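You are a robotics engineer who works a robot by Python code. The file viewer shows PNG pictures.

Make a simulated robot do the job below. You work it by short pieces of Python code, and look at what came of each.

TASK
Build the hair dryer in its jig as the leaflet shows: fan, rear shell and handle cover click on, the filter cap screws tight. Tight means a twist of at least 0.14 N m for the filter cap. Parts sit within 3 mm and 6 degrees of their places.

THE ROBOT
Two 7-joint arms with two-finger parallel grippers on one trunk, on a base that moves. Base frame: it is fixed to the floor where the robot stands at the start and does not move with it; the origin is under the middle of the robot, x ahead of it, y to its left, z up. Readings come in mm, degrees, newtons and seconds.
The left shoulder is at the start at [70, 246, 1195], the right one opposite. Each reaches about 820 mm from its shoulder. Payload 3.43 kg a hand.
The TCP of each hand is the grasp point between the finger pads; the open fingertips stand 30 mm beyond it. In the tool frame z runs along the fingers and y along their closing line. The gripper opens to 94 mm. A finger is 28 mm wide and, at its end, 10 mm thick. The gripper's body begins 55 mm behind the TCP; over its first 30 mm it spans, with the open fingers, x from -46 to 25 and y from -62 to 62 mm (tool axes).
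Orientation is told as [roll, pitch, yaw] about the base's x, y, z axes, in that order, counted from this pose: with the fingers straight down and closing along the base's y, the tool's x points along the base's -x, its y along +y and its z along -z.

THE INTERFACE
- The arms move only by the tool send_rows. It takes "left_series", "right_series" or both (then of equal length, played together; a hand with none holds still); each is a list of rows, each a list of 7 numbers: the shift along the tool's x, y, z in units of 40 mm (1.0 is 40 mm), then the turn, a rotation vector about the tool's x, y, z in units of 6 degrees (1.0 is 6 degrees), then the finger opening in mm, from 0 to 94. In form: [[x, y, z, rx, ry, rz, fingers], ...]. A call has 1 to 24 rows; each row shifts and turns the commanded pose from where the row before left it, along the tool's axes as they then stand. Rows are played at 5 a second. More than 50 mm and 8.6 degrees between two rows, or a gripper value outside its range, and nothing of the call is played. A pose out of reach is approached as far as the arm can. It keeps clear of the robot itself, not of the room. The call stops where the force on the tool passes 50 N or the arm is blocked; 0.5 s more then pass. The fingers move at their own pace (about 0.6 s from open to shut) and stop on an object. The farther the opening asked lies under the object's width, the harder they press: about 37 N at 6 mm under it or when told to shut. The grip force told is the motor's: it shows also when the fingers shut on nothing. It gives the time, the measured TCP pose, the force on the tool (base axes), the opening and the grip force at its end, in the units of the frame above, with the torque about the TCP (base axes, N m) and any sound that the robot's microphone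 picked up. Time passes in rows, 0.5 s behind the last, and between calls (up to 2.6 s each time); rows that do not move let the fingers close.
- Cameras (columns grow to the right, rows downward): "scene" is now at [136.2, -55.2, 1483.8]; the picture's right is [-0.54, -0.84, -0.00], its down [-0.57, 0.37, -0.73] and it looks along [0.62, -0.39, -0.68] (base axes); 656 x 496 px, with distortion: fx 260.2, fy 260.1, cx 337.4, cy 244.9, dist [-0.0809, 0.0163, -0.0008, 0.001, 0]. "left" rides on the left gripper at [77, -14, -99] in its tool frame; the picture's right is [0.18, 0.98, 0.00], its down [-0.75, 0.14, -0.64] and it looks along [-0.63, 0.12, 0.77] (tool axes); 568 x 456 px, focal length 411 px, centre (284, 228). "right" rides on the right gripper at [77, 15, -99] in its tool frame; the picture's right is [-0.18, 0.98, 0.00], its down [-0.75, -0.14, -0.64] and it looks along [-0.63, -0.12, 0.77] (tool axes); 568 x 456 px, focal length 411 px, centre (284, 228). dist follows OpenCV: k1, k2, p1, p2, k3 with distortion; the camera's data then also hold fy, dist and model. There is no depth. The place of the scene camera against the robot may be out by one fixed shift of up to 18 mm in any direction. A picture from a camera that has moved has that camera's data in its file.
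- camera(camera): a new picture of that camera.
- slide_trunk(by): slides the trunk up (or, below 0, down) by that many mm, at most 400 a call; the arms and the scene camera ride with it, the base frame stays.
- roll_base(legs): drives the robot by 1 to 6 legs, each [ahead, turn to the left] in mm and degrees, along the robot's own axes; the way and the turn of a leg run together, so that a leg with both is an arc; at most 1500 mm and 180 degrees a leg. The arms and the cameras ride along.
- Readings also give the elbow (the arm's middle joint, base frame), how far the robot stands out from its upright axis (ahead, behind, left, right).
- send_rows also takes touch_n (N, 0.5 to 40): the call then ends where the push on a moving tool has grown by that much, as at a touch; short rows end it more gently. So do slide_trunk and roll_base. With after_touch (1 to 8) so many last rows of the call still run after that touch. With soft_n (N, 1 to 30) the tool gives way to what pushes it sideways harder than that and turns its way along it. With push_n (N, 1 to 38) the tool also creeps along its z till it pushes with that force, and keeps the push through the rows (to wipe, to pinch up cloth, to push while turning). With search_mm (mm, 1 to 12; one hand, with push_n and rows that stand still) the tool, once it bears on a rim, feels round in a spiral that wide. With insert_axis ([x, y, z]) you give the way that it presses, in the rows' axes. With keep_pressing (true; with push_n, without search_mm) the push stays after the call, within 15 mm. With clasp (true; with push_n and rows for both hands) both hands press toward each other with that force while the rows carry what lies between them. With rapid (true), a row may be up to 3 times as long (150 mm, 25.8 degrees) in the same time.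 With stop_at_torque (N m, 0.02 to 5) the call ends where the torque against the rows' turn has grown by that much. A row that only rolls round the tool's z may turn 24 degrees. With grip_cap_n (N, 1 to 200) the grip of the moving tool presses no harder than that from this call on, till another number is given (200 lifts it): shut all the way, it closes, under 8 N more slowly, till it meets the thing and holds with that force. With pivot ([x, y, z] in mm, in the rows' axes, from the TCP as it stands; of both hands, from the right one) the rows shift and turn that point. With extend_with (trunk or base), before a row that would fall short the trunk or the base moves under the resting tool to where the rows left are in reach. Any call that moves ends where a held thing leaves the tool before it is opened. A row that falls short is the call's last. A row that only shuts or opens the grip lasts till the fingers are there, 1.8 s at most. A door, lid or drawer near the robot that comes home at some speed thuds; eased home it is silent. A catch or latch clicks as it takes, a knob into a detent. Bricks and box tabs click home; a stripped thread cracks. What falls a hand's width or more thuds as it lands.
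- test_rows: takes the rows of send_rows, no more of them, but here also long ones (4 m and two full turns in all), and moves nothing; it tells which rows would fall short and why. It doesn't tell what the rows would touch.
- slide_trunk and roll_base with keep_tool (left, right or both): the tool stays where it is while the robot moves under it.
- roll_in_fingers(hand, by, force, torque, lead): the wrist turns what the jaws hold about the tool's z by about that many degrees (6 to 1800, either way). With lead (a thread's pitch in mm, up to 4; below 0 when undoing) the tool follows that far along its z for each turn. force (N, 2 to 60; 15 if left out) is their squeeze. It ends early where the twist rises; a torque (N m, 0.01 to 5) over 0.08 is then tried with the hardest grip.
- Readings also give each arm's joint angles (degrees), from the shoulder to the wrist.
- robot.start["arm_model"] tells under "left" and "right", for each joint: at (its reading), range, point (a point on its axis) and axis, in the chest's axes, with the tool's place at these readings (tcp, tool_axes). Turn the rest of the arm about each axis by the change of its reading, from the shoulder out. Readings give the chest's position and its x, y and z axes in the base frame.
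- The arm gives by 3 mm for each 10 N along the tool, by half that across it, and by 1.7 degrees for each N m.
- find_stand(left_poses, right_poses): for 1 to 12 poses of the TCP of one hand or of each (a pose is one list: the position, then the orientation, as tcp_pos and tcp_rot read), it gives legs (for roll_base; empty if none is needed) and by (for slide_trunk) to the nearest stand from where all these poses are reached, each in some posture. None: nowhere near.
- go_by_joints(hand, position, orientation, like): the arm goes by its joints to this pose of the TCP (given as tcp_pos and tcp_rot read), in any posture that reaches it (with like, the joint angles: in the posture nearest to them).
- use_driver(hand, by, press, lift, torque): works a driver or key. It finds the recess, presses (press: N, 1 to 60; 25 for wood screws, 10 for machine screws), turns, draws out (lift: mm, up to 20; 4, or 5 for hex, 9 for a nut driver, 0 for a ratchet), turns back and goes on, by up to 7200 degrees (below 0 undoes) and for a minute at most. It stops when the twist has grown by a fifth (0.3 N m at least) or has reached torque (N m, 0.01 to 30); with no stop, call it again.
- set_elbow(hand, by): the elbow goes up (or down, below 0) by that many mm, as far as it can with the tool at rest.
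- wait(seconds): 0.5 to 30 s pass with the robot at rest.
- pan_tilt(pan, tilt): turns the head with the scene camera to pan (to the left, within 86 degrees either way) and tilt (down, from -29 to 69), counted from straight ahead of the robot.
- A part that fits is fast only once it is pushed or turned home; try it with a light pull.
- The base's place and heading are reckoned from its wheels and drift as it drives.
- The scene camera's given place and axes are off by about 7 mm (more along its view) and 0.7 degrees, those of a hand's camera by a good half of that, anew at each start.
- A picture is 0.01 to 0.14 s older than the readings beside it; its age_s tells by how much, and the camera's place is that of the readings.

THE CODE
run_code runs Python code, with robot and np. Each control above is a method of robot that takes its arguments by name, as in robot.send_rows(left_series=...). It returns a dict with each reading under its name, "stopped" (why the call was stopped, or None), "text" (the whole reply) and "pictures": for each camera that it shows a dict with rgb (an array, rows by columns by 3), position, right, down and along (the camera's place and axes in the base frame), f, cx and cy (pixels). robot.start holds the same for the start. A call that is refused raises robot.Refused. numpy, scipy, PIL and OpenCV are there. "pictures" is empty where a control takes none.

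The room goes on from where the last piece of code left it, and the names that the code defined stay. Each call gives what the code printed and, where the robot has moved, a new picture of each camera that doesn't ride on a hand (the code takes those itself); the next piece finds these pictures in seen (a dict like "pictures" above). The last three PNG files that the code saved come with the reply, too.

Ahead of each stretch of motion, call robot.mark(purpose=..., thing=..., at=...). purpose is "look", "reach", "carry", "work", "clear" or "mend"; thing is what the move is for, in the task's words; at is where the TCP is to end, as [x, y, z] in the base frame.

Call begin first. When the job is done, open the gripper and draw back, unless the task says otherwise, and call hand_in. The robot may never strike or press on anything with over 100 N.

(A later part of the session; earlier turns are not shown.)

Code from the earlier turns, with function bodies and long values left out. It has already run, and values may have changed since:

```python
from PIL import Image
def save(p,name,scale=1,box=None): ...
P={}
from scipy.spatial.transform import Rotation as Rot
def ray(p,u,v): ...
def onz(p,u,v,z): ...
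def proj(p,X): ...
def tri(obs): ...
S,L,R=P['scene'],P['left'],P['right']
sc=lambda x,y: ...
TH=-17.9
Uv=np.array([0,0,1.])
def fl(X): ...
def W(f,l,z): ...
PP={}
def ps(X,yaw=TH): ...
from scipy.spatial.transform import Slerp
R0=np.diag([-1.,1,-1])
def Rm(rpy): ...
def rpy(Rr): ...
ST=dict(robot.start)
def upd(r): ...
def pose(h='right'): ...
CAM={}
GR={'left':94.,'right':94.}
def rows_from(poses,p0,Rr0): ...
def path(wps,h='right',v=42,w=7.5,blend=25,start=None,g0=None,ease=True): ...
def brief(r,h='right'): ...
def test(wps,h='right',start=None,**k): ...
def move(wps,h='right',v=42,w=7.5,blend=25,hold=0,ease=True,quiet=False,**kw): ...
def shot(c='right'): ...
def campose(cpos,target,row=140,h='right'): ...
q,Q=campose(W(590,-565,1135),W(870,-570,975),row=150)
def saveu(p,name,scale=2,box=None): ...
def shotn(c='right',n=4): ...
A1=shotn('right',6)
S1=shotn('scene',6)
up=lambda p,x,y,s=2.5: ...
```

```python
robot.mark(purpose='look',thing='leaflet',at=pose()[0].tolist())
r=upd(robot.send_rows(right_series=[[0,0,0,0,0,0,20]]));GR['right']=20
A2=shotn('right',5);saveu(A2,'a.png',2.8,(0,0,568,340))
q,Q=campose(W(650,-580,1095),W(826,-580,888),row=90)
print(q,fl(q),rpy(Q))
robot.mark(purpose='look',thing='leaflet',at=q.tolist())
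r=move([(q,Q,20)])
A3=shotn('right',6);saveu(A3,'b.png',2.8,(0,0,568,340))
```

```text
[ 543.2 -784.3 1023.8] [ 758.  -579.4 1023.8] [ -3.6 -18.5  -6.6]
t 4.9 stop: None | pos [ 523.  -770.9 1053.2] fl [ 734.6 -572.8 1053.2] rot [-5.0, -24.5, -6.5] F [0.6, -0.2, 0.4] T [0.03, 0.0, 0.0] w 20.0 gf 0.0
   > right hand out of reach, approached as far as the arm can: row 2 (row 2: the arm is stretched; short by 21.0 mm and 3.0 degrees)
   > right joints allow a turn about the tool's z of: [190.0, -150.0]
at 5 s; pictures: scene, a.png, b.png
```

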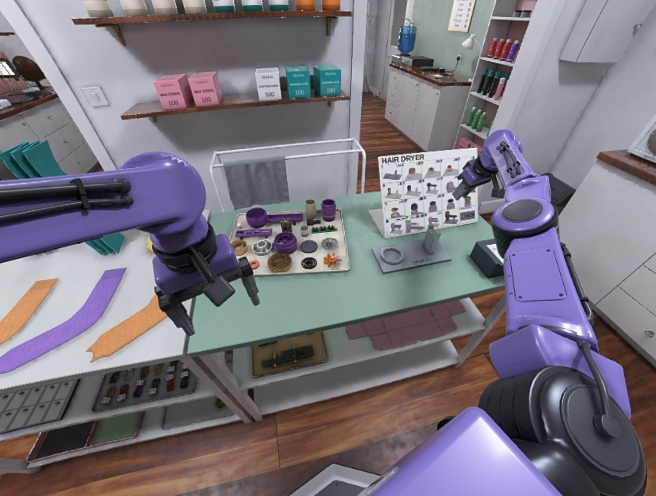

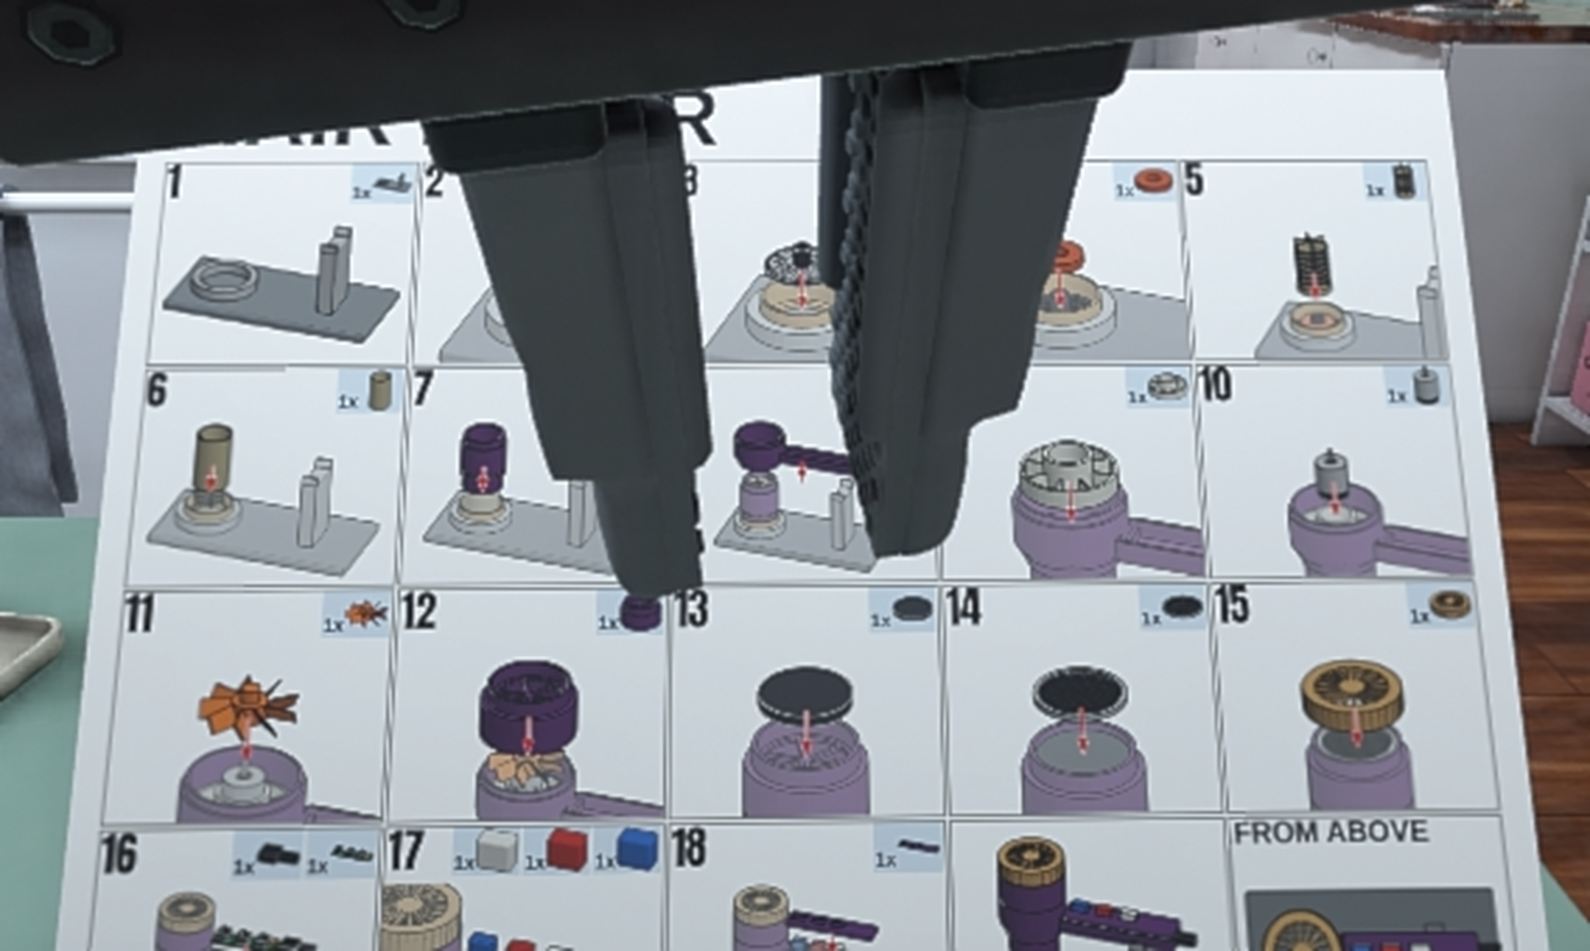

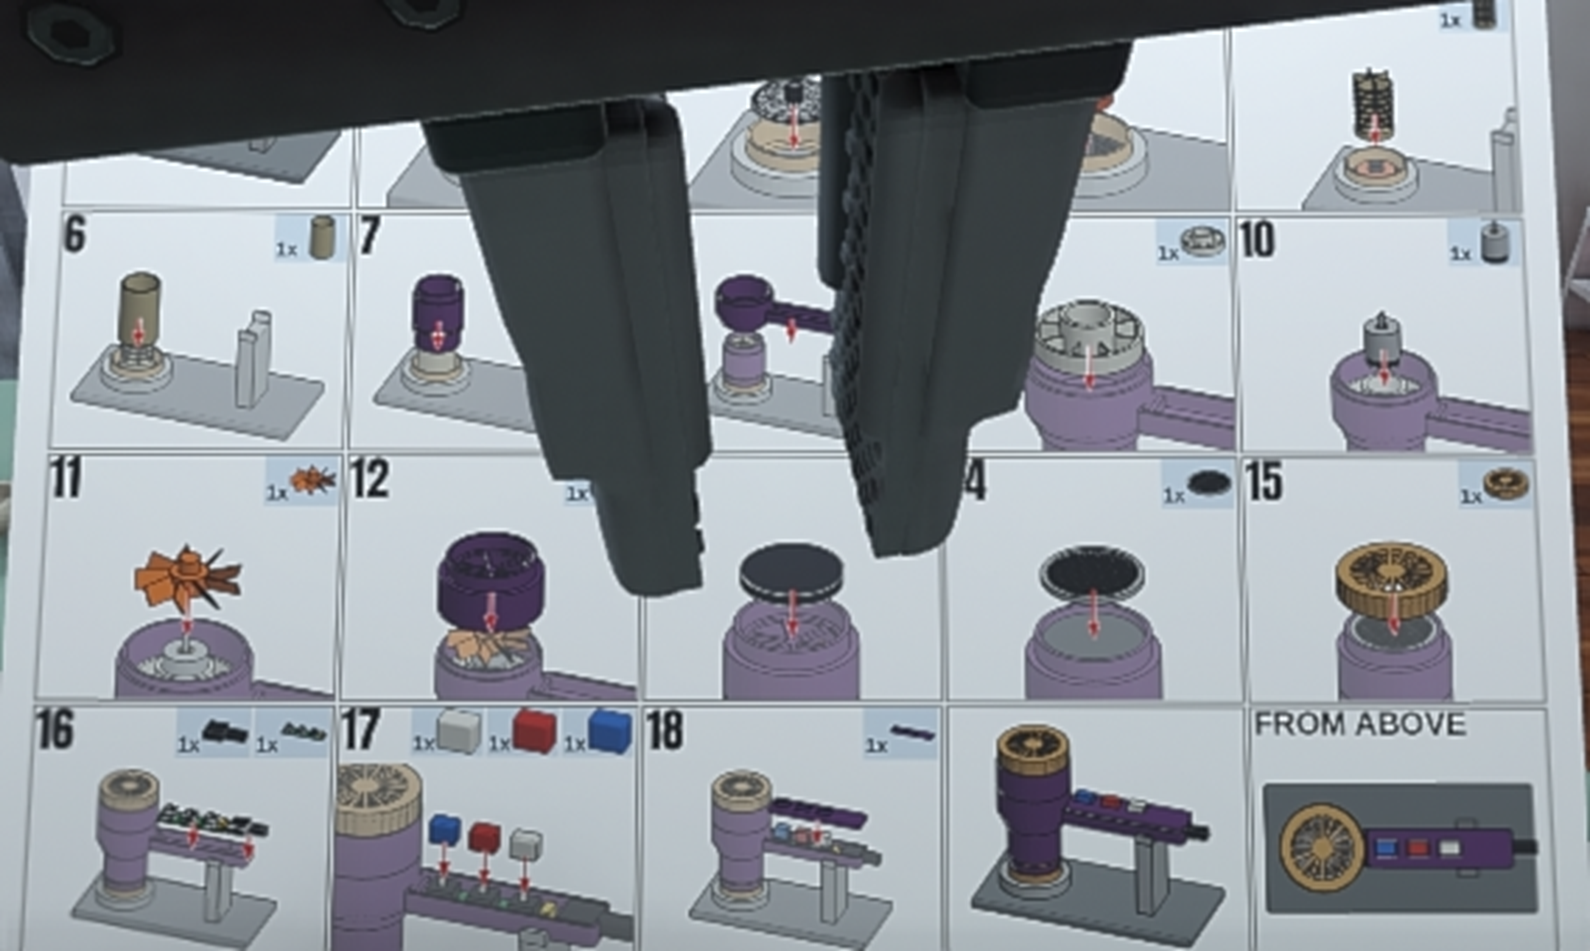

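```python
saveu(A3,'a.png',7,(335,0,565,92));saveu(A3,'b.png',7,(10,0,340,92));saveu(A3,'c.png',7,(10,170,230,340))
```

```text
at 5 s; pictures: a.png, c.png
```

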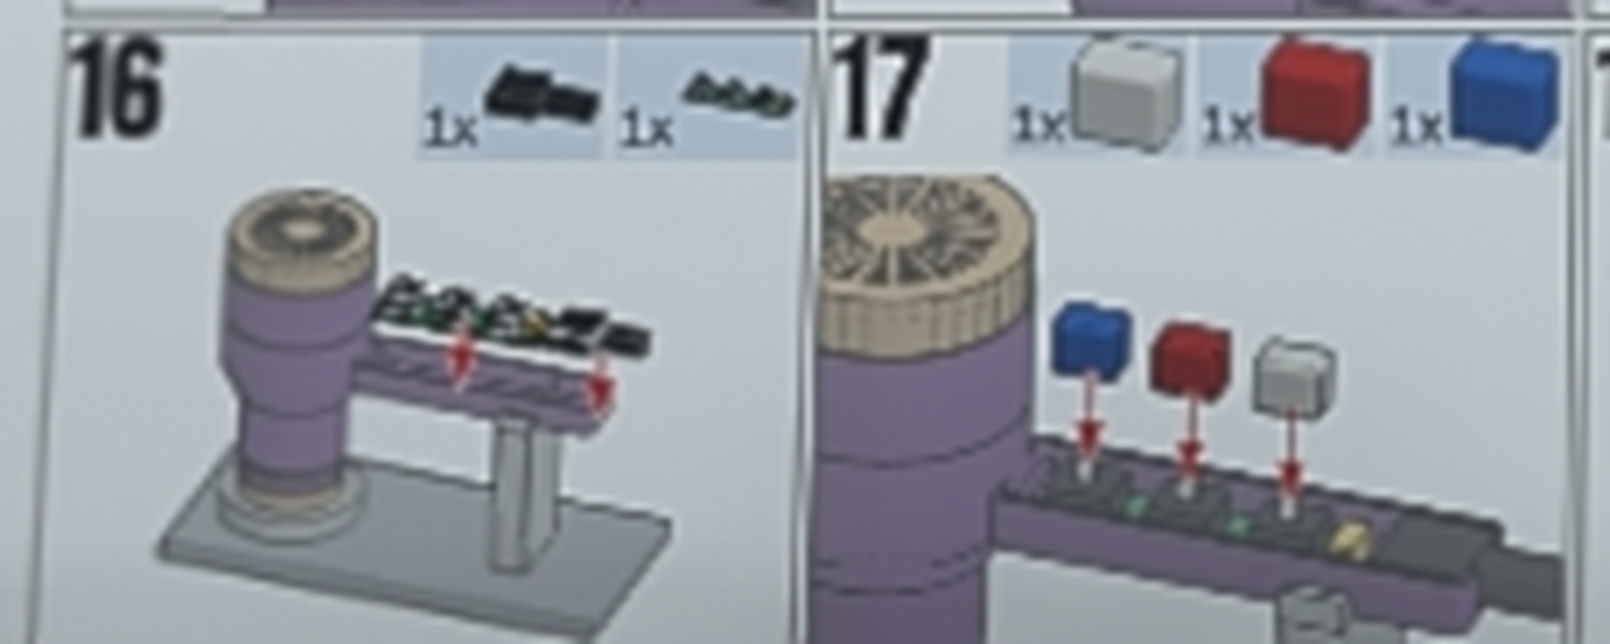

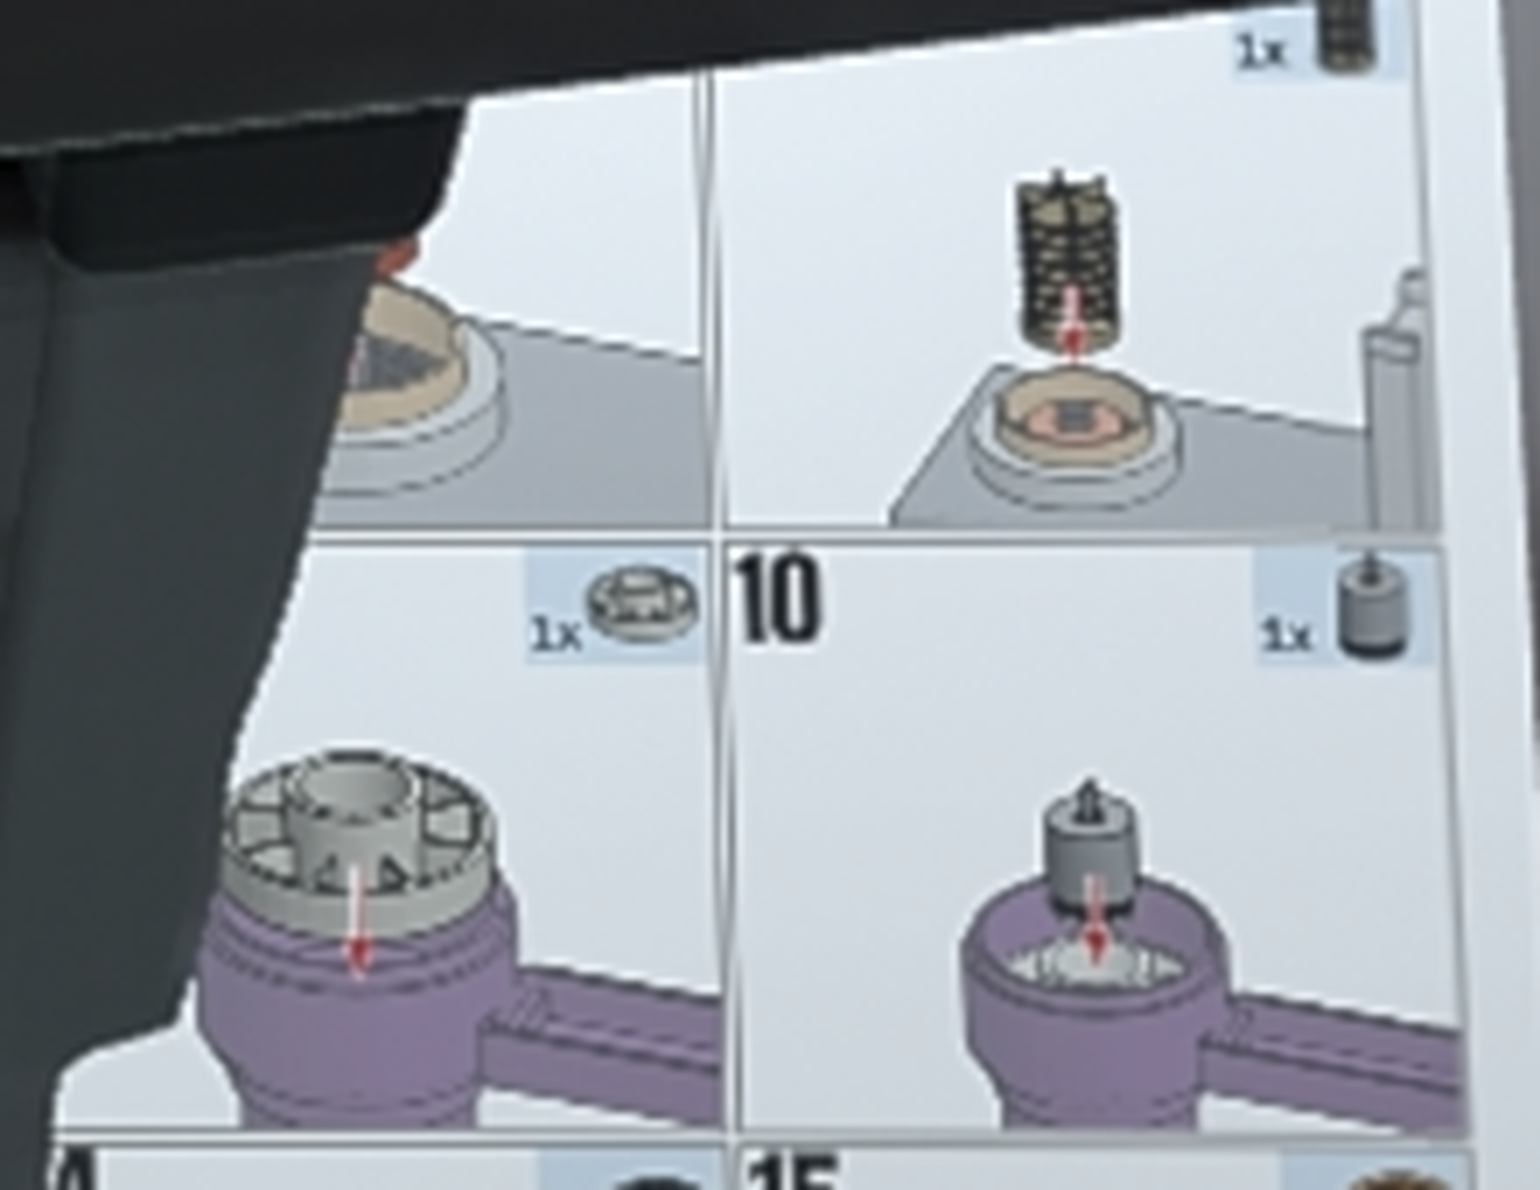

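View /workdir/runs/start0/b.png

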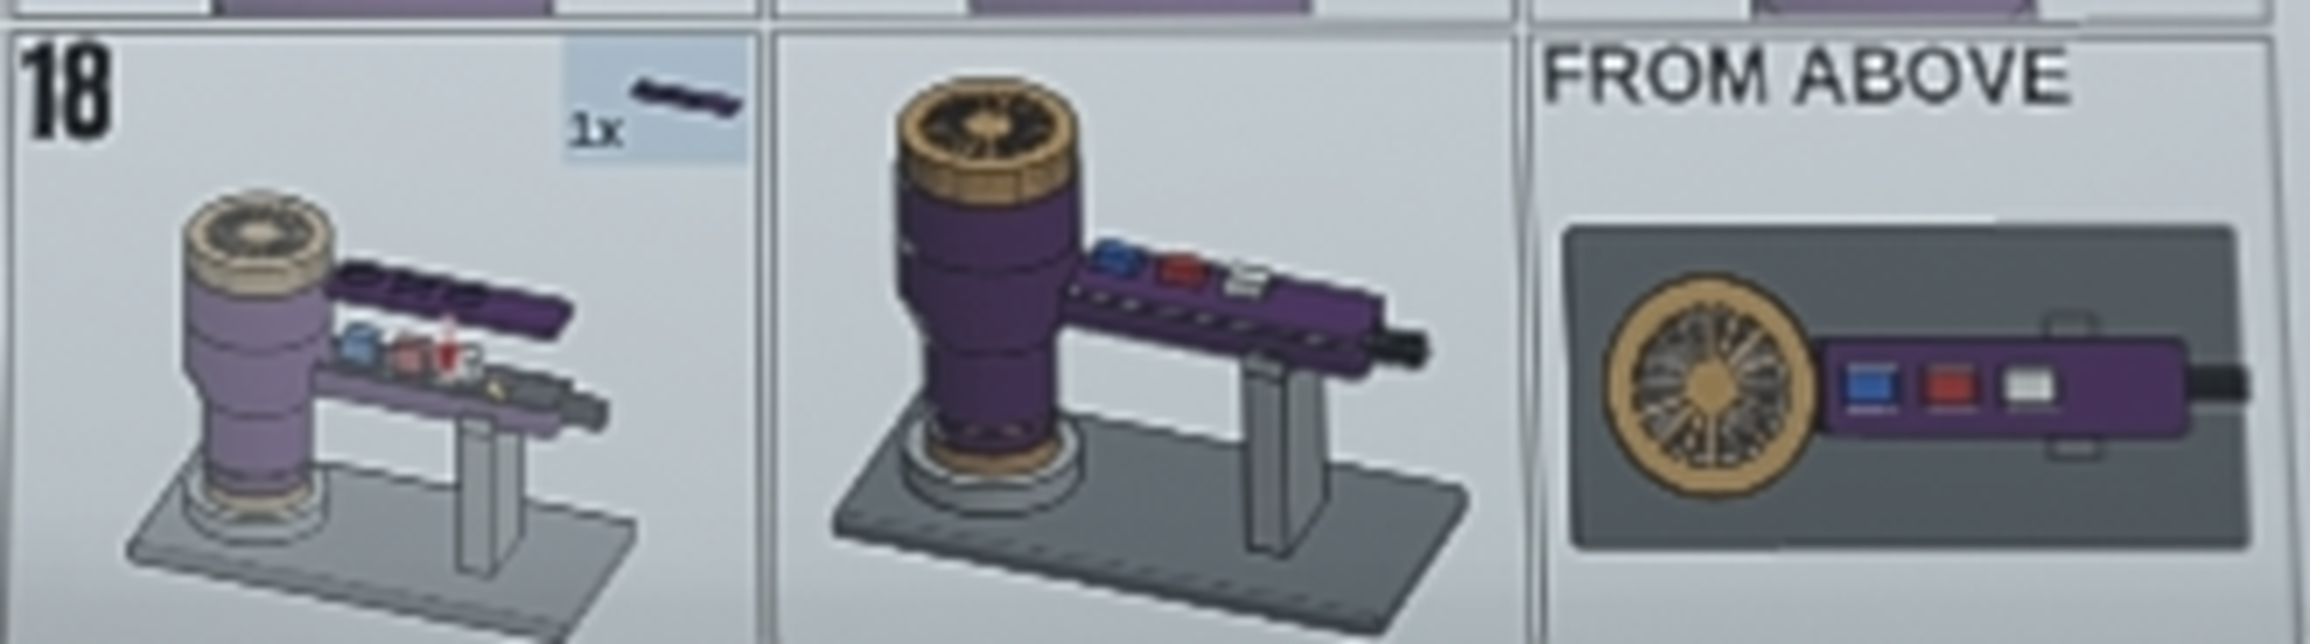

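```python
r=robot.camera(camera='right');print(r['text']);print([k for k in r])
p,Rr=pose();c=r['pictures']['right']
np.set_printoptions(precision=2,suppress=True)
print(p,Rr.T@(c['position']-p),np.round(Rr.T@np.stack([c['right'],c['down'],c['along']],1),4).tolist())
print(ST['text'])
print(repr(c['position']),c['right'].tolist())
print((A1['position']-np.array([498.6,-756.6,1089.]))@Rm([-6.0,-30.3,-6.8]))
```

```text
taken
['stopped', 'text', 'taken', 'pictures']
[ 523.  -770.9 1053.2] [  76.09   15.05 -102.2 ] [[-0.1839, -0.7558, -0.6285], [0.983, -0.1402, -0.119], [0.0019, -0.6395, 0.7688]]
time: 4.9
left_tcp_pos: [423.4, -15.4, 1148.2]
left_tcp_rot: [0.0, -0.2, 0.0]
left_contact_force: [0.6, -0.1, 0.3]
left_torque: [0.02, -0.01, 0.04]
left_gripper_width: 94.0
left_finger_force: 0.1
left_joint angles: [148.4, 5.1, 51.9, 96.0, -5.8, -82.3, 81.0]
left_elbow: [238.5, 251.9, 1431.7]
right_tcp_pos: [523.0, -770.9, 1053.2]
right_tcp_rot: [-5.0, -24.5, -6.5]
right_contact_force: [0.6, -0.2, 0.4]
right_torque: [0.03, 0.0, 0.0]
right_gripper_width: 20.0
right_finger_force: 0.0
right_joint angles: [103.3, 58.8, 48.2, 14.1, -23.5, -80.5, -19.2]
right_elbow: [242.2, -483.0, 1213.7]
right hand out of reach, approached as far as the arm can: row 2 (row 2: the arm is stretched; short by 21.0 mm and 3.0 degrees)
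right joints allow a turn about the tool's z of: [190.0, -150.0]
trunk travel left (down, up): [-775.0, 65.0]
robot x, y, heading: [0.7, 0.6, -0.0]
stands out: [549.0, 272.0, 317.0, 814.0]
chest position: [-0.6, -0.4, 1194.7]
chest axes: [[1.0, 0.0, 0.0003], [0.0, 1.0, 0.0004], [-0.0003, -0.0004, 1.0]]
head pan, tilt: [-32.6, 42.9]
array([ 415.5, -734.6, 1113.1]) [0.3132, 0.9497, -0.0034]
[ 76.16  14.5  -99.15]
at 5 s; pictures: none, as the robot has not moved
```

```python
np.set_printoptions(precision=1,suppress=True)
save(S1,'s.png',6,(270,430,430,496))
for z in (200,300,400): print(z,[onz(S1,u,v,z)[:2] for u,v in [(297,495),(333,465),(379,476)]])
def endpose(legs):
    x=y=h=0
    for a,t in legs:
        if a and t: print('arc')
        x+=a*np.cos(np.radians(h));y+=a*np.sin(np.radians(h));h+=t
    return x,y,h
for f_,l_ in [(1000,-400),(1050,-300),(1100,-200),(1130,-100),(1000,100),(1050,100),(1100,100),(1150,0),(950,-600),(1000,-600)]:
    for hand in('right','left'):
        r=robot.find_stand(**{hand+'_poses':[ps(W(f_,l_,890),72 if hand=='right' else -18)]})
        if r['legs'] is None: print(f_,l_,hand,None);continue
        x,y,h=endpose(r['legs']);print(f_,l_,hand,'xy',round(x),round(y),'fl',fl(np.array([x,y,0]))[:2],'head',round(h),'rel',round(h-TH),'by',r['by'])
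```

```text
200 [array([237.8,  58.1]), array([ 244.9, -103.1]), array([ 120.1, -232.3])]
300 [array([229.9,  49.2]), array([236.4, -99.4]), array([ 121.4, -218.5])]
400 [array([222. ,  40.4]), array([228. , -95.7]), array([ 122.6, -204.7])]
1000 -400 right xy 150 -300 fl [ 235.1 -239.2] head 30 rel 48 by -100.0
1000 -400 left xy 75 -525 fl [ 232.5 -476.6] head -90 rel -72 by -100.0
1050 -300 right xy 150 -300 fl [ 235.1 -239.2] head 30 rel 48 by -100.0
1050 -300 left xy 150 -300 fl [ 235.1 -239.2] head -90 rel -72 by -100.0
1100 -200 right None
1100 -200 left xy 1126 -1199 fl [1440.1 -795. ] head 0 rel 18 by 0.0
1130 -100 right None
1130 -100 left xy 1126 -1199 fl [1440.1 -795. ] head 15 rel 33 by -100.0
1000 100 right xy 300 150 fl [239.2 235.1] head 30 rel 48 by -100.0
1000 100 left xy 225 -75 fl [237.2  -2.1] head -90 rel -72 by -100.0
1050 100 right xy 300 150 fl [239.2 235.1] head 30 rel 48 by -100.0
1050 100 left xy 225 -75 fl [237.2  -2.1] head -90 rel -72 by -100.0
1100 100 right None
1100 100 left None
1150 0 right None
1150 0 left None
950 -600 right xy 75 -525 fl [ 232.5 -476.6] head 30 rel 48 by 0.0
950 -600 left xy 75 -525 fl [ 232.5 -476.6] head -90 rel -72 by 0.0
1000 -600 right xy 75 -525 fl [ 232.5 -476.6] head 30 rel 48 by -100.0
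1000 -600 left xy 75 -525 fl [ 232.5 -476.6] head -90 rel -72 by -100.0
at 5 s; pictures: scene, s.png
```

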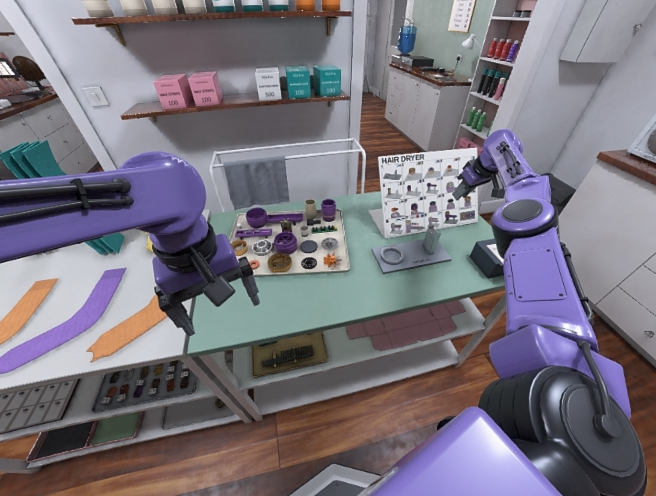

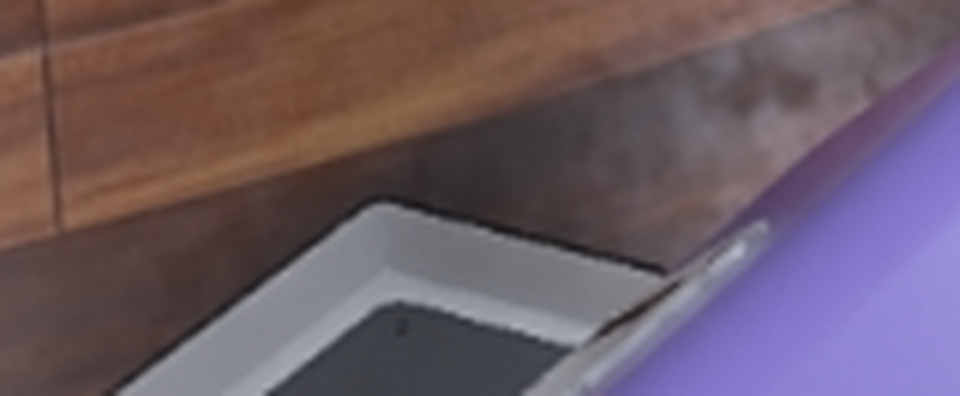

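```python
def Rz(a): return Rot.from_euler('z',a,degrees=True).as_matrix()
def Ry_(rel): return Rm([0,0,TH+rel])
def virt(X,Q,f0,l0,phi,dz):
    Rb=Rz(TH+phi);return Rb.T@(X-W(f0,l0,0))-[0,0,dz],Rb.T@Q
print('cabinet',onz(S1,537,251,0),onz(S1,656,385,0))
f0,l0,phi,dz=232,72,47,-70
seqA=[(W(696,-400,1050),90),(W(696,-341,880),90),(W(696,-341,1130),90),(W(696,-545,985),90),(W(696,-480,1080),90),(W(970,-191,1000),90),(W(970,-191,890),90),(W(1000,40,1000),90),(W(1000,40,880),90),(W(1010,162,950),90),(W(1010,162,875),90),(W(760,190,875),90),(W(730,-140,880),90)]
for seq in (seqA,):
    wp=[(*virt(X,Ry_(y),f0,l0,phi,dz),94) for X,y in seq]
    for k in range(1,len(wp)+1,3):
        print(k,end=' ');test(wp[:k])
```

```text
cabinet [  501.  -2305.3     0. ] [ -465.5 -1798.7     0. ]
1 every row is in reach
4 every row is in reach
7 every row is in reach
10 every row is in reach
13 right hand would fall short: row 12 (row 12: the arm would meet the robot's body; short by 30.0 mm and 0.0 degrees; another posture of the arm reaches the last pose; with extend_with the robot looks for a place from which the rows are in reach)
at 5 s; pictures: scene
```

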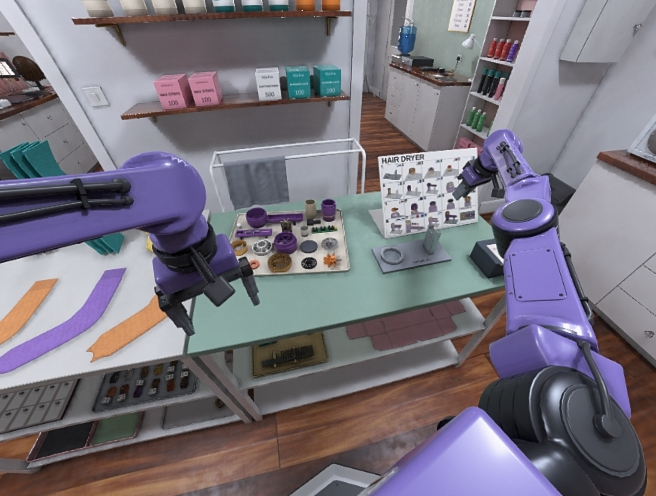

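```python
q,Q=W(650,-420,1060),Ry_(10)
t=test([(q,Q,94)])
if 'every row' in t['text']:
    robot.mark(purpose='look',thing='jig',at=q.tolist())
    r=move([(q,Q,94)])
    V0=shotn('right',3)
    robot.mark(purpose='reach',thing='parts tray',at=q.tolist())
    r=upd(robot.roll_base(legs=[[158,-8],[88,37]],keep_tool='right'));print(r['text'])
    print(fl(np.array([*r['robot x, y, heading'][:2],0])))
    V1=shotn('right',4);saveu(V1,'r.png',2.5)
```

```text
every row is in reach
t 6.7 stop: None | pos [ 490.1 -600.  1062.5] fl [ 650.8 -420.3 1062.5] rot [-0.2, 0.3, -8.0] F [0.1, 0.6, -0.3] T [0.01, -0.04, -0.01] w 94.1 gf 0.1
   > right joints allow a turn about the tool's z of: [190.0, -210.0]
time: 14.7
left_tcp_pos: [627.6, 84.2, 1149.5]
left_tcp_rot: [-0.1, 0.2, 14.8]
left_contact_force: [-0.7, 0.2, 0.9]
left_torque: [-0.01, 0.02, -0.01]
left_gripper_width: 94.0
left_finger_force: 0.0
left_joint angles: [148.8, 4.6, 51.4, 95.8, -4.9, -82.2, 80.5]
left_elbow: [380.5, 290.6, 1432.8]
right_tcp_pos: [480.7, -603.7, 1061.6]
right_tcp_rot: [0.1, 0.1, -8.9]
right_contact_force: [1.2, -0.4, 0.4]
right_torque: [0.0, -0.01, -0.02]
right_gripper_width: 94.1
right_finger_force: 0.0
right_joint angles: [117.3, 142.1, 95.6, 110.8, -28.5, -164.9, 62.9]
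right_elbow: [212.6, -470.0, 1099.9]
trunk travel left (down, up): [-774.0, 66.0]
robot x, y, heading: [210.6, -10.1, 14.8]
stands out: [480.0, 272.0, 317.0, 708.0]
chest position: [215.0, -6.7, 1194.3]
chest axes: [[0.9674, 0.2531, -0.0001], [-0.2531, 0.9674, 0.0003], [0.0002, -0.0002, 1.0]]
head pan, tilt: [-32.6, 42.9]
cut short: leg 2
[203.5  55.1   0. ]
at 15 s; pictures: scene, r.png
```

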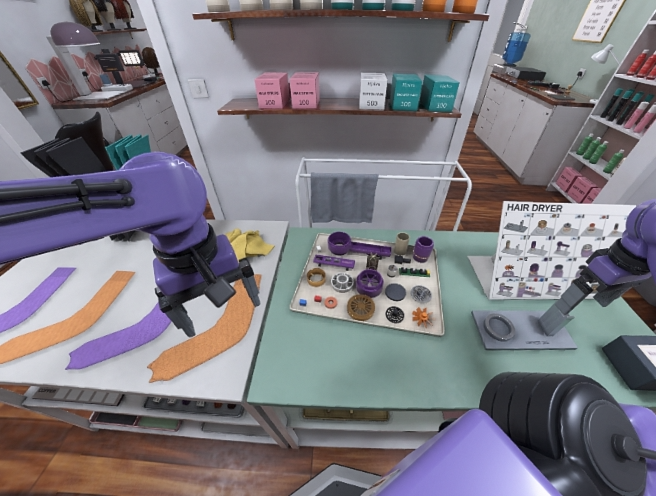

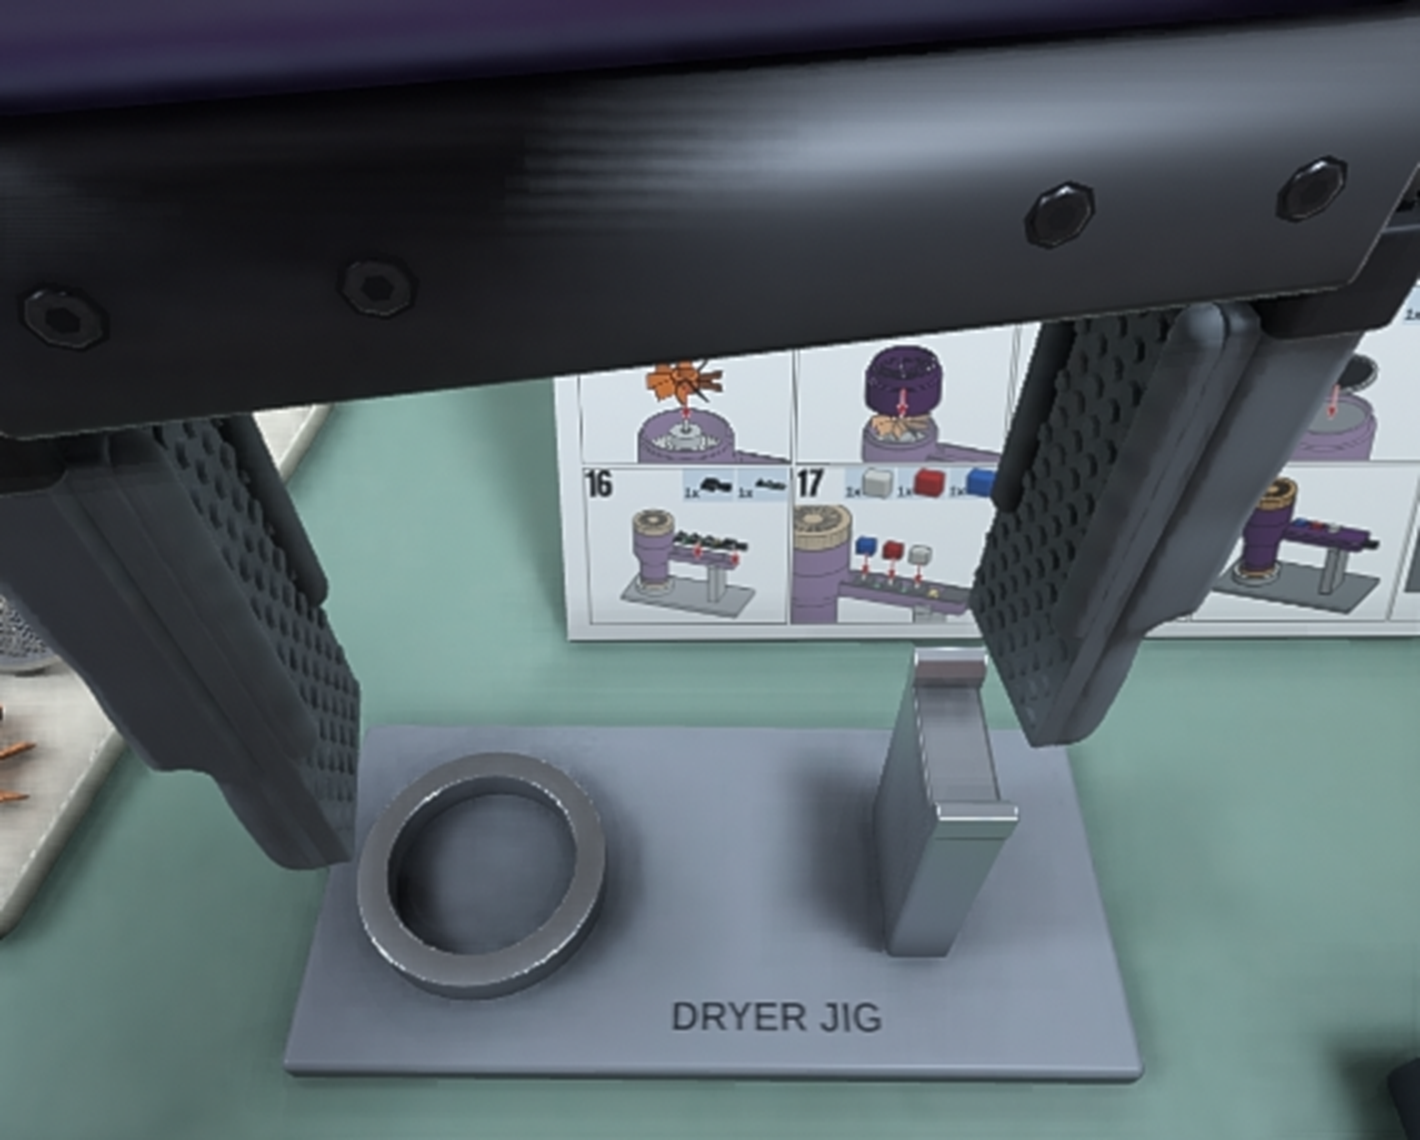

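```python
S2=shotn('scene',6);save(S2,'s.png',9,(285,222,455,342))
from scipy.optimize import least_squares
AM=robot.start['arm_model']
def fk(qd,h='right'):
    m=AM[h];T=np.eye(4);pts=[]
    for i in range(7):
        a=np.array(m['axis'][i]);a=a/np.linalg.norm(a);p=np.array(m['point'][i])
        pts.append(T[:3,:3]@p+T[:3,3])
        Ri=Rot.from_rotvec(a*np.radians(qd[i]-m['at'][i])).as_matrix();Ti=np.eye(4);Ti[:3,:3]=Ri;Ti[:3,3]=p-Ri@p;T=T@Ti
    return T[:3,:3]@np.array(m['tcp'])+T[:3,3],T[:3,:3]@np.array(m['tool_axes']).T,pts
def chest(): return np.array(ST['chest position']),np.array(ST['chest axes']).T
cp,cR=chest();p_,R_,pts=fk(ST['right_joint angles']);print(cp+cR@p_,rpy(cR@R_),cp+cR@pts[3])
RNG=np.array(AM['right']['range'])
def ik(X,Q,q0,elb=None):
    def f(qd):
        p,Rr,pts=fk(qd);e=[*(p-X),*(np.degrees(Rot.from_matrix(Rr@Q.T).as_rotvec())*3)]
        if elb is not None: e+=list((pts[3]-elb)*0.003)
        return e
    s=least_squares(f,np.clip(q0,RNG[:,0]+.1,RNG[:,1]-.1),bounds=(RNG[:,0],RNG[:,1]),max_nfev=60)
    return s.x,np.linalg.norm(s.fun[:6]),fk(s.x)[2][3]
def swivel(X,Q):
    sh=np.array(AM['right']['point'][1]);w=X-Q[:,2]*190;d=w-sh;D=np.linalg.norm(d);u=d/D
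    if D>626: return 'far %d'%D
    a=(291**2-336**2+D*D)/(2*D);rr=np.sqrt(291**2-a*a);up_=Uv-u*u[2];up_/=np.linalg.norm(up_);sd=np.cross(u,up_)
    out='';q0=np.array([150,60,40,90,0,-90,0.])
    for s in range(-90,91,15):
        E=sh+u*a+rr*(up_*np.cos(np.radians(s))+sd*np.sin(np.radians(s)))
        ua=(E-sh)/291;fa=(w-E)/336
        j2=np.degrees(np.arcsin(-ua[1]));j1=np.degrees(np.arctan2(ua[0],-ua[2]))
        j1b=j1-180 if j1>0 else j1+180
        okA=-66<j1<170 and j2>-23;okB=-66<j1b<170 and 180-j2<147
        bend=np.degrees(np.arccos(fa@Q[:,2]))
        out+=('.' if bend>116 else 'X' if okA and okB else 'A' if okA else 'B' if okB else '-')
    return out+' D%d'%D
keys=dict(ring=(696,-341,885),top=(696,-341,1075),tophi=(696,-341,1130),mid=(696,-400,1020),grom=(696,-545,1000),gromhi=(696,-545,1080),barrel=(972,-191,900),mica=(998,-123,900),hous=(1000,40,885),white=(1010,162,875),blue=(770,190,875),fan=(730,-140,885))
for st in [(203,55,33,0),(230,80,47,0),(230,80,47,60),(230,20,47,0),(230,40,40,30)]:
    print(st)
    for n,X in keys.items():
        Xr,Qr=virt(W(*X),Ry_(90),*st);print('  ',n.ljust(7),swivel(Xr-[0,0,1195],Qr))
```

```text
[ 480.9 -603.7 1062. ] [ 0.   0.1 -8.9] [ 213.6 -469.3 1100.4]
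(203, 55, 33, 0)
   ring    AAAAXXXBBBBBB D395
   top     AAAAAA---BBBB D383
   tophi   AAAAAA----BBB D397
   mid     AAAAAABBBBBBB D415
   grom    AAXXXXBBBBBBB D526
   gromhi  AXXXXXBBBBBBB D531
   barrel  AAAAAAAAAAAAA D591
   mica    AAAAAAAAAAAAA D611
   hous    far 634
   white   far 685
   blue    -----AAAAAAAA D499
   fan     -AAAAAAXXXBBX D356
(230, 80, 47, 0)
   ring    AAAXXBBBBBB-- D404
   top     AAXAA-------- D392
   tophi   AXAAA-------- D406
   mid     AAXXXBBB----- D434
   grom    AXXBBBBBBBBBB D561
   gromhi  XXBBBBBBBBBBB D566
   barrel  AAAAAXXXXXBBX D547
   mica    AAAAAXXXXXXAA D557
   hous    AAAAAAAAAAAAA D560
   white   AAAAAAAAAAAAA D601
   blue    ----AAAAXXAAA D407
   fan     AAAAAXXBBBBBB D315
(230, 80, 47, 60)
   ring    AAAXXBBBBBB-- D426
   top     AAXXXB------- D386
   tophi   AAXAA-------- D392
   mid     AAXXXBBBB---- D436
   grom    AAXBBBBBBBBBB D565
   gromhi  AXXBBBBBBBBBB D561
   barrel  AAAAAAXXXXAAX D561
   mica    AAAAAAAAAAAAA D571
   hous    AAAAAAAAAAAAA D576
   white   AAAAAAAAAAAAA D617
   blue    ---AAAAAAAAAA D430
   fan     AAAAXXXXBBBBB D342
(230, 20, 47, 0)
   ring    AAAXXXBBBBB-- D361
   top     AAAAAA------- D348
   tophi   AAAAAA------- D363
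   mid     AAXXX-------- D386
   grom    AXXXBBBBBBB-- D507
   gromhi  AXXXBBBBB---- D513
   barrel  AAAAAXXXXXXXX D533
   mica    AAAAAXXXXXAAA D551
   hous    AAAAAAAAAAAAA D572
   white   AAAAAAAAAAAAA D623
   blue    ----AAAAAAAAA D443
   fan     AAAAAAXXBBBBB D300
(230, 40, 40, 30)
   ring    AAAXXXBBBBBBB D378
   top     AAAAAA------B D350
   tophi   AAAAAA------B D360
   mid     AAXXXXBBBBBBB D390
   grom    AAXXXBBBBBBBB D510
   gromhi  AXXXXBBBBBBBB D511
   barrel  AAAAAAAXXAAAA D554
   mica    AAAAAAAAAAAAA D572
   hous    AAAAAAAAAAAAA D595
   white   far 647
   blue    ----AAAAAAAAA D468
   fan     AAAAAAXXXBBBX D327
at 15 s; pictures: s.png
```

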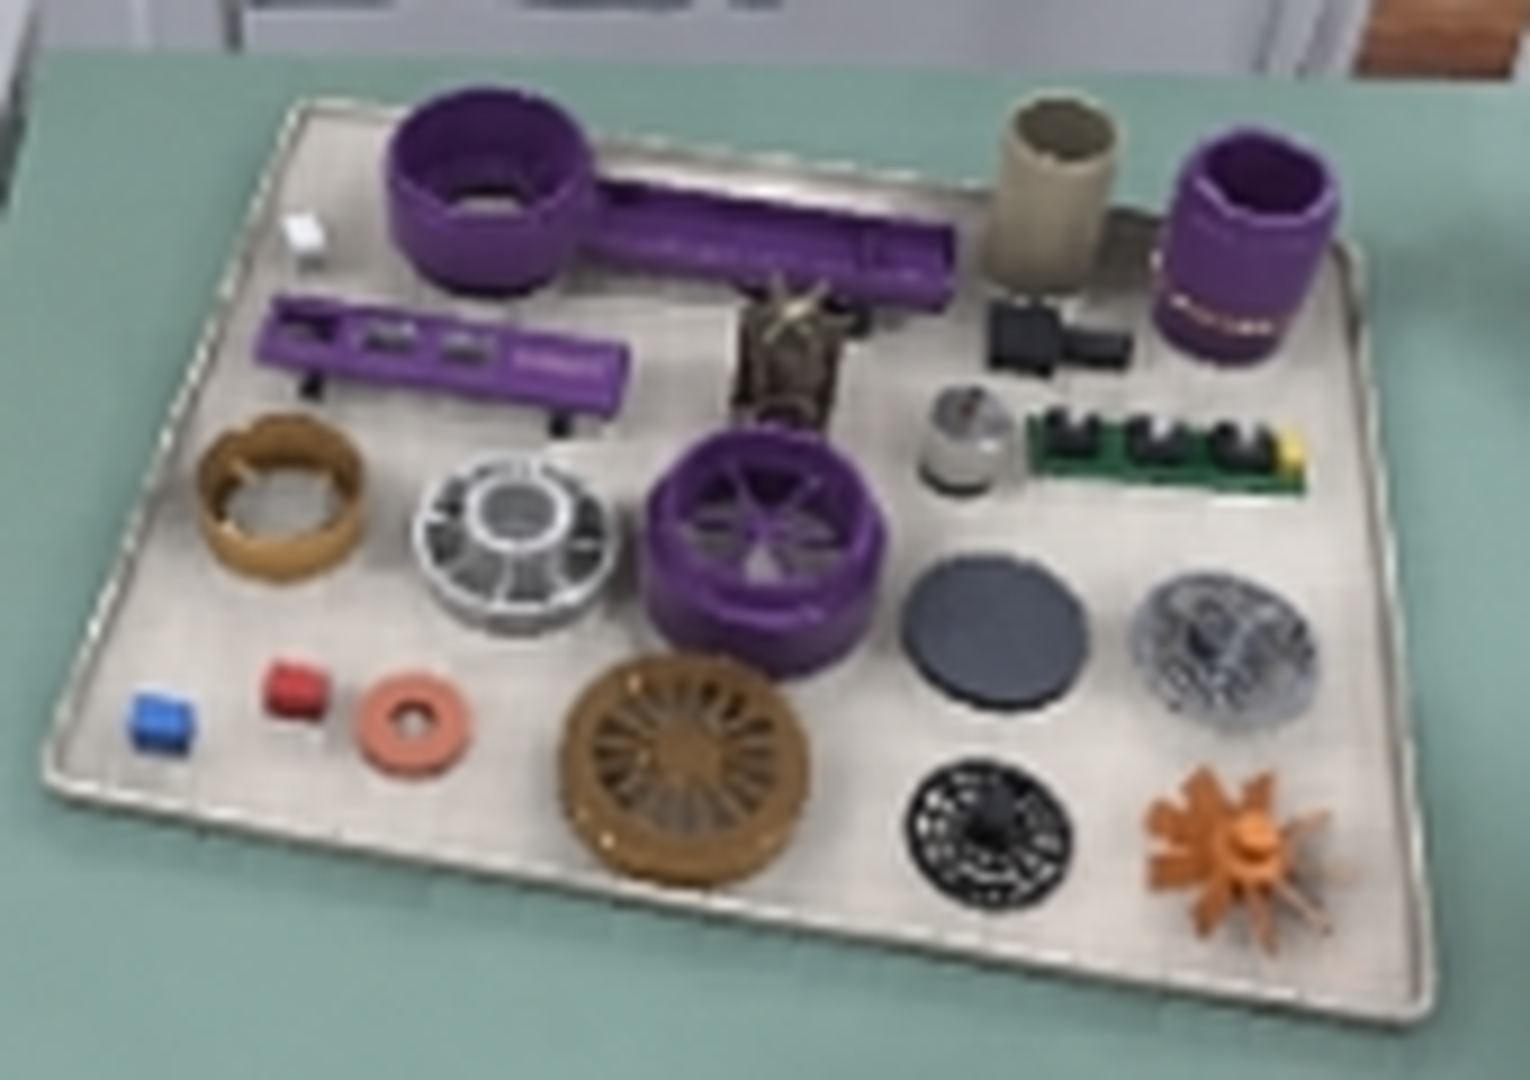

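```python
s2=lambda x,y:(S2,285+x/9,222+y/9)
pt2=dict(white=(303,232,10),blue=(160,720,10),red=(297,688,10),oring=(413,720,7),gring=(280,478,22),stator=(517,507,25),rear=(765,500,50),cap=(685,760,20),foam=(995,630,5),mesh=(1225,648,3),grille=(988,835,3),fan=(1253,835,25),motor=(968,412,30),heater=(790,312,75),mica=(1063,130,85),barrel=(1262,178,80),front=(490,155,52),hend=(950,255,35),grom=(1030,335,12),pcb=(1160,445,10),coverL=(270,325,22),coverR=(625,375,22))
for n,(x,y,h) in pt2.items():
    X=onz(*s2(x,y),850+h);PP[n]=X;print(n.ljust(7),fl(X))
for n,a,b in [('trayNR',s2(1430,1020),sc(537,520)),('trayFL',s2(305,102),sc(90,295)),('white',s2(303,232),sc(97,342)),('mica top',s2(1063,130),sc(382,247)),('barrel top',s2(1262,178),sc(455,250)),('front top',s2(490,155),sc(165,293))]:
    X,e=tri([a,b]);print(n,fl(X),e)
print('jigNL',fl(tri([up(V1,285,1070),(S2,487.5,349.5)])[0]))
def virt2(X,Q,f0,l0,phi,dz=0):
    Xr,Qr=virt(X,Q,f0,l0,phi,dz);x,y,hd=ST['robot x, y, heading'];return Rz(hd)@Xr+[x,y,0],Rz(hd)@Qr
seq=[(W(696,-400,1020),90),(W(800,-100,1020),90),(W(873,158,950),90),(W(873,158,880),90),(W(800,-100,980),90),(W(696,-341,885),90),(W(970,-191,1000),90),(W(1000,40,880),90),(W(696,-341,1110),90),(W(696,-545,985),90),(W(1010,162,875),90)]
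for st in [(228,76,47,0),(228,76,47,40)]:
    print(st);test([(*virt2(X,Ry_(y),*st),94) for X,y in seq])
```

```text
white   [1006.5  151.3  860. ]
blue    [781.1 185.2 860. ]
red     [793.6 142.2 860. ]
oring   [783.5 104.8 857. ]
gring   [871.8 151.6 872. ]
stator  [856.5  70.9 875. ]
rear    [838.5  -8.7 900. ]
cap     [759.6  20.4 870. ]
foam    [819.8 -87.4 855. ]
mesh    [ 813.2 -163.6  853. ]
grille  [742.9 -73.4 853. ]
fan     [ 728.1 -147.6  875. ]
motor   [894.6 -86.1 880. ]
heater  [899.1 -20.4 925. ]
mica    [ 980.4 -125.7  935. ]
barrel  [ 960.3 -194.1  930. ]
front   [1004.1   79.2  902. ]
hend    [967.8 -90.  885. ]
grom    [ 948.9 -120.2  862. ]
pcb     [ 896.5 -157.9  860. ]
coverL  [944.7 159.5 872. ]
coverR  [919.9  31.5 872. ]
trayNR [ 672.8 -188.4  861.8] [1.6, 1.6]
trayFL [1039.9  155.5  892.8] [6.1, 6.1]
white [993.4 154.3 868.4] [5.0, 5.0]
mica top [ 977.1 -123.6  936.3] [1.7, 1.7]
barrel top [ 946.8 -187.3  941. ] [1.2, 1.2]
front top [985.3  81.6 916.4] [2.8, 2.8]
jigNL [ 643.6 -304.   840.3]
(228, 76, 47, 0)
right hand would fall short: row 1, 2, 9, 10, 11 (row 1: joint 2, 6 at its end (1 is at the shoulder); short by 108.0 mm and 49.0 degrees; another posture of the arm reaches the last pose; with extend_with the robot looks for a place from which the rows are in reach)
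(228, 76, 47, 40)
right hand would fall short: row 1, 2, 9, 10, 11 (row 1: joint 2, 6 at its end (1 is at the shoulder); short by 126.0 mm and 51.0 degrees; another posture of the arm reaches the last pose; with extend_with the robot looks for a place from which the rows are in reach)
at 15 s; pictures: scene
```

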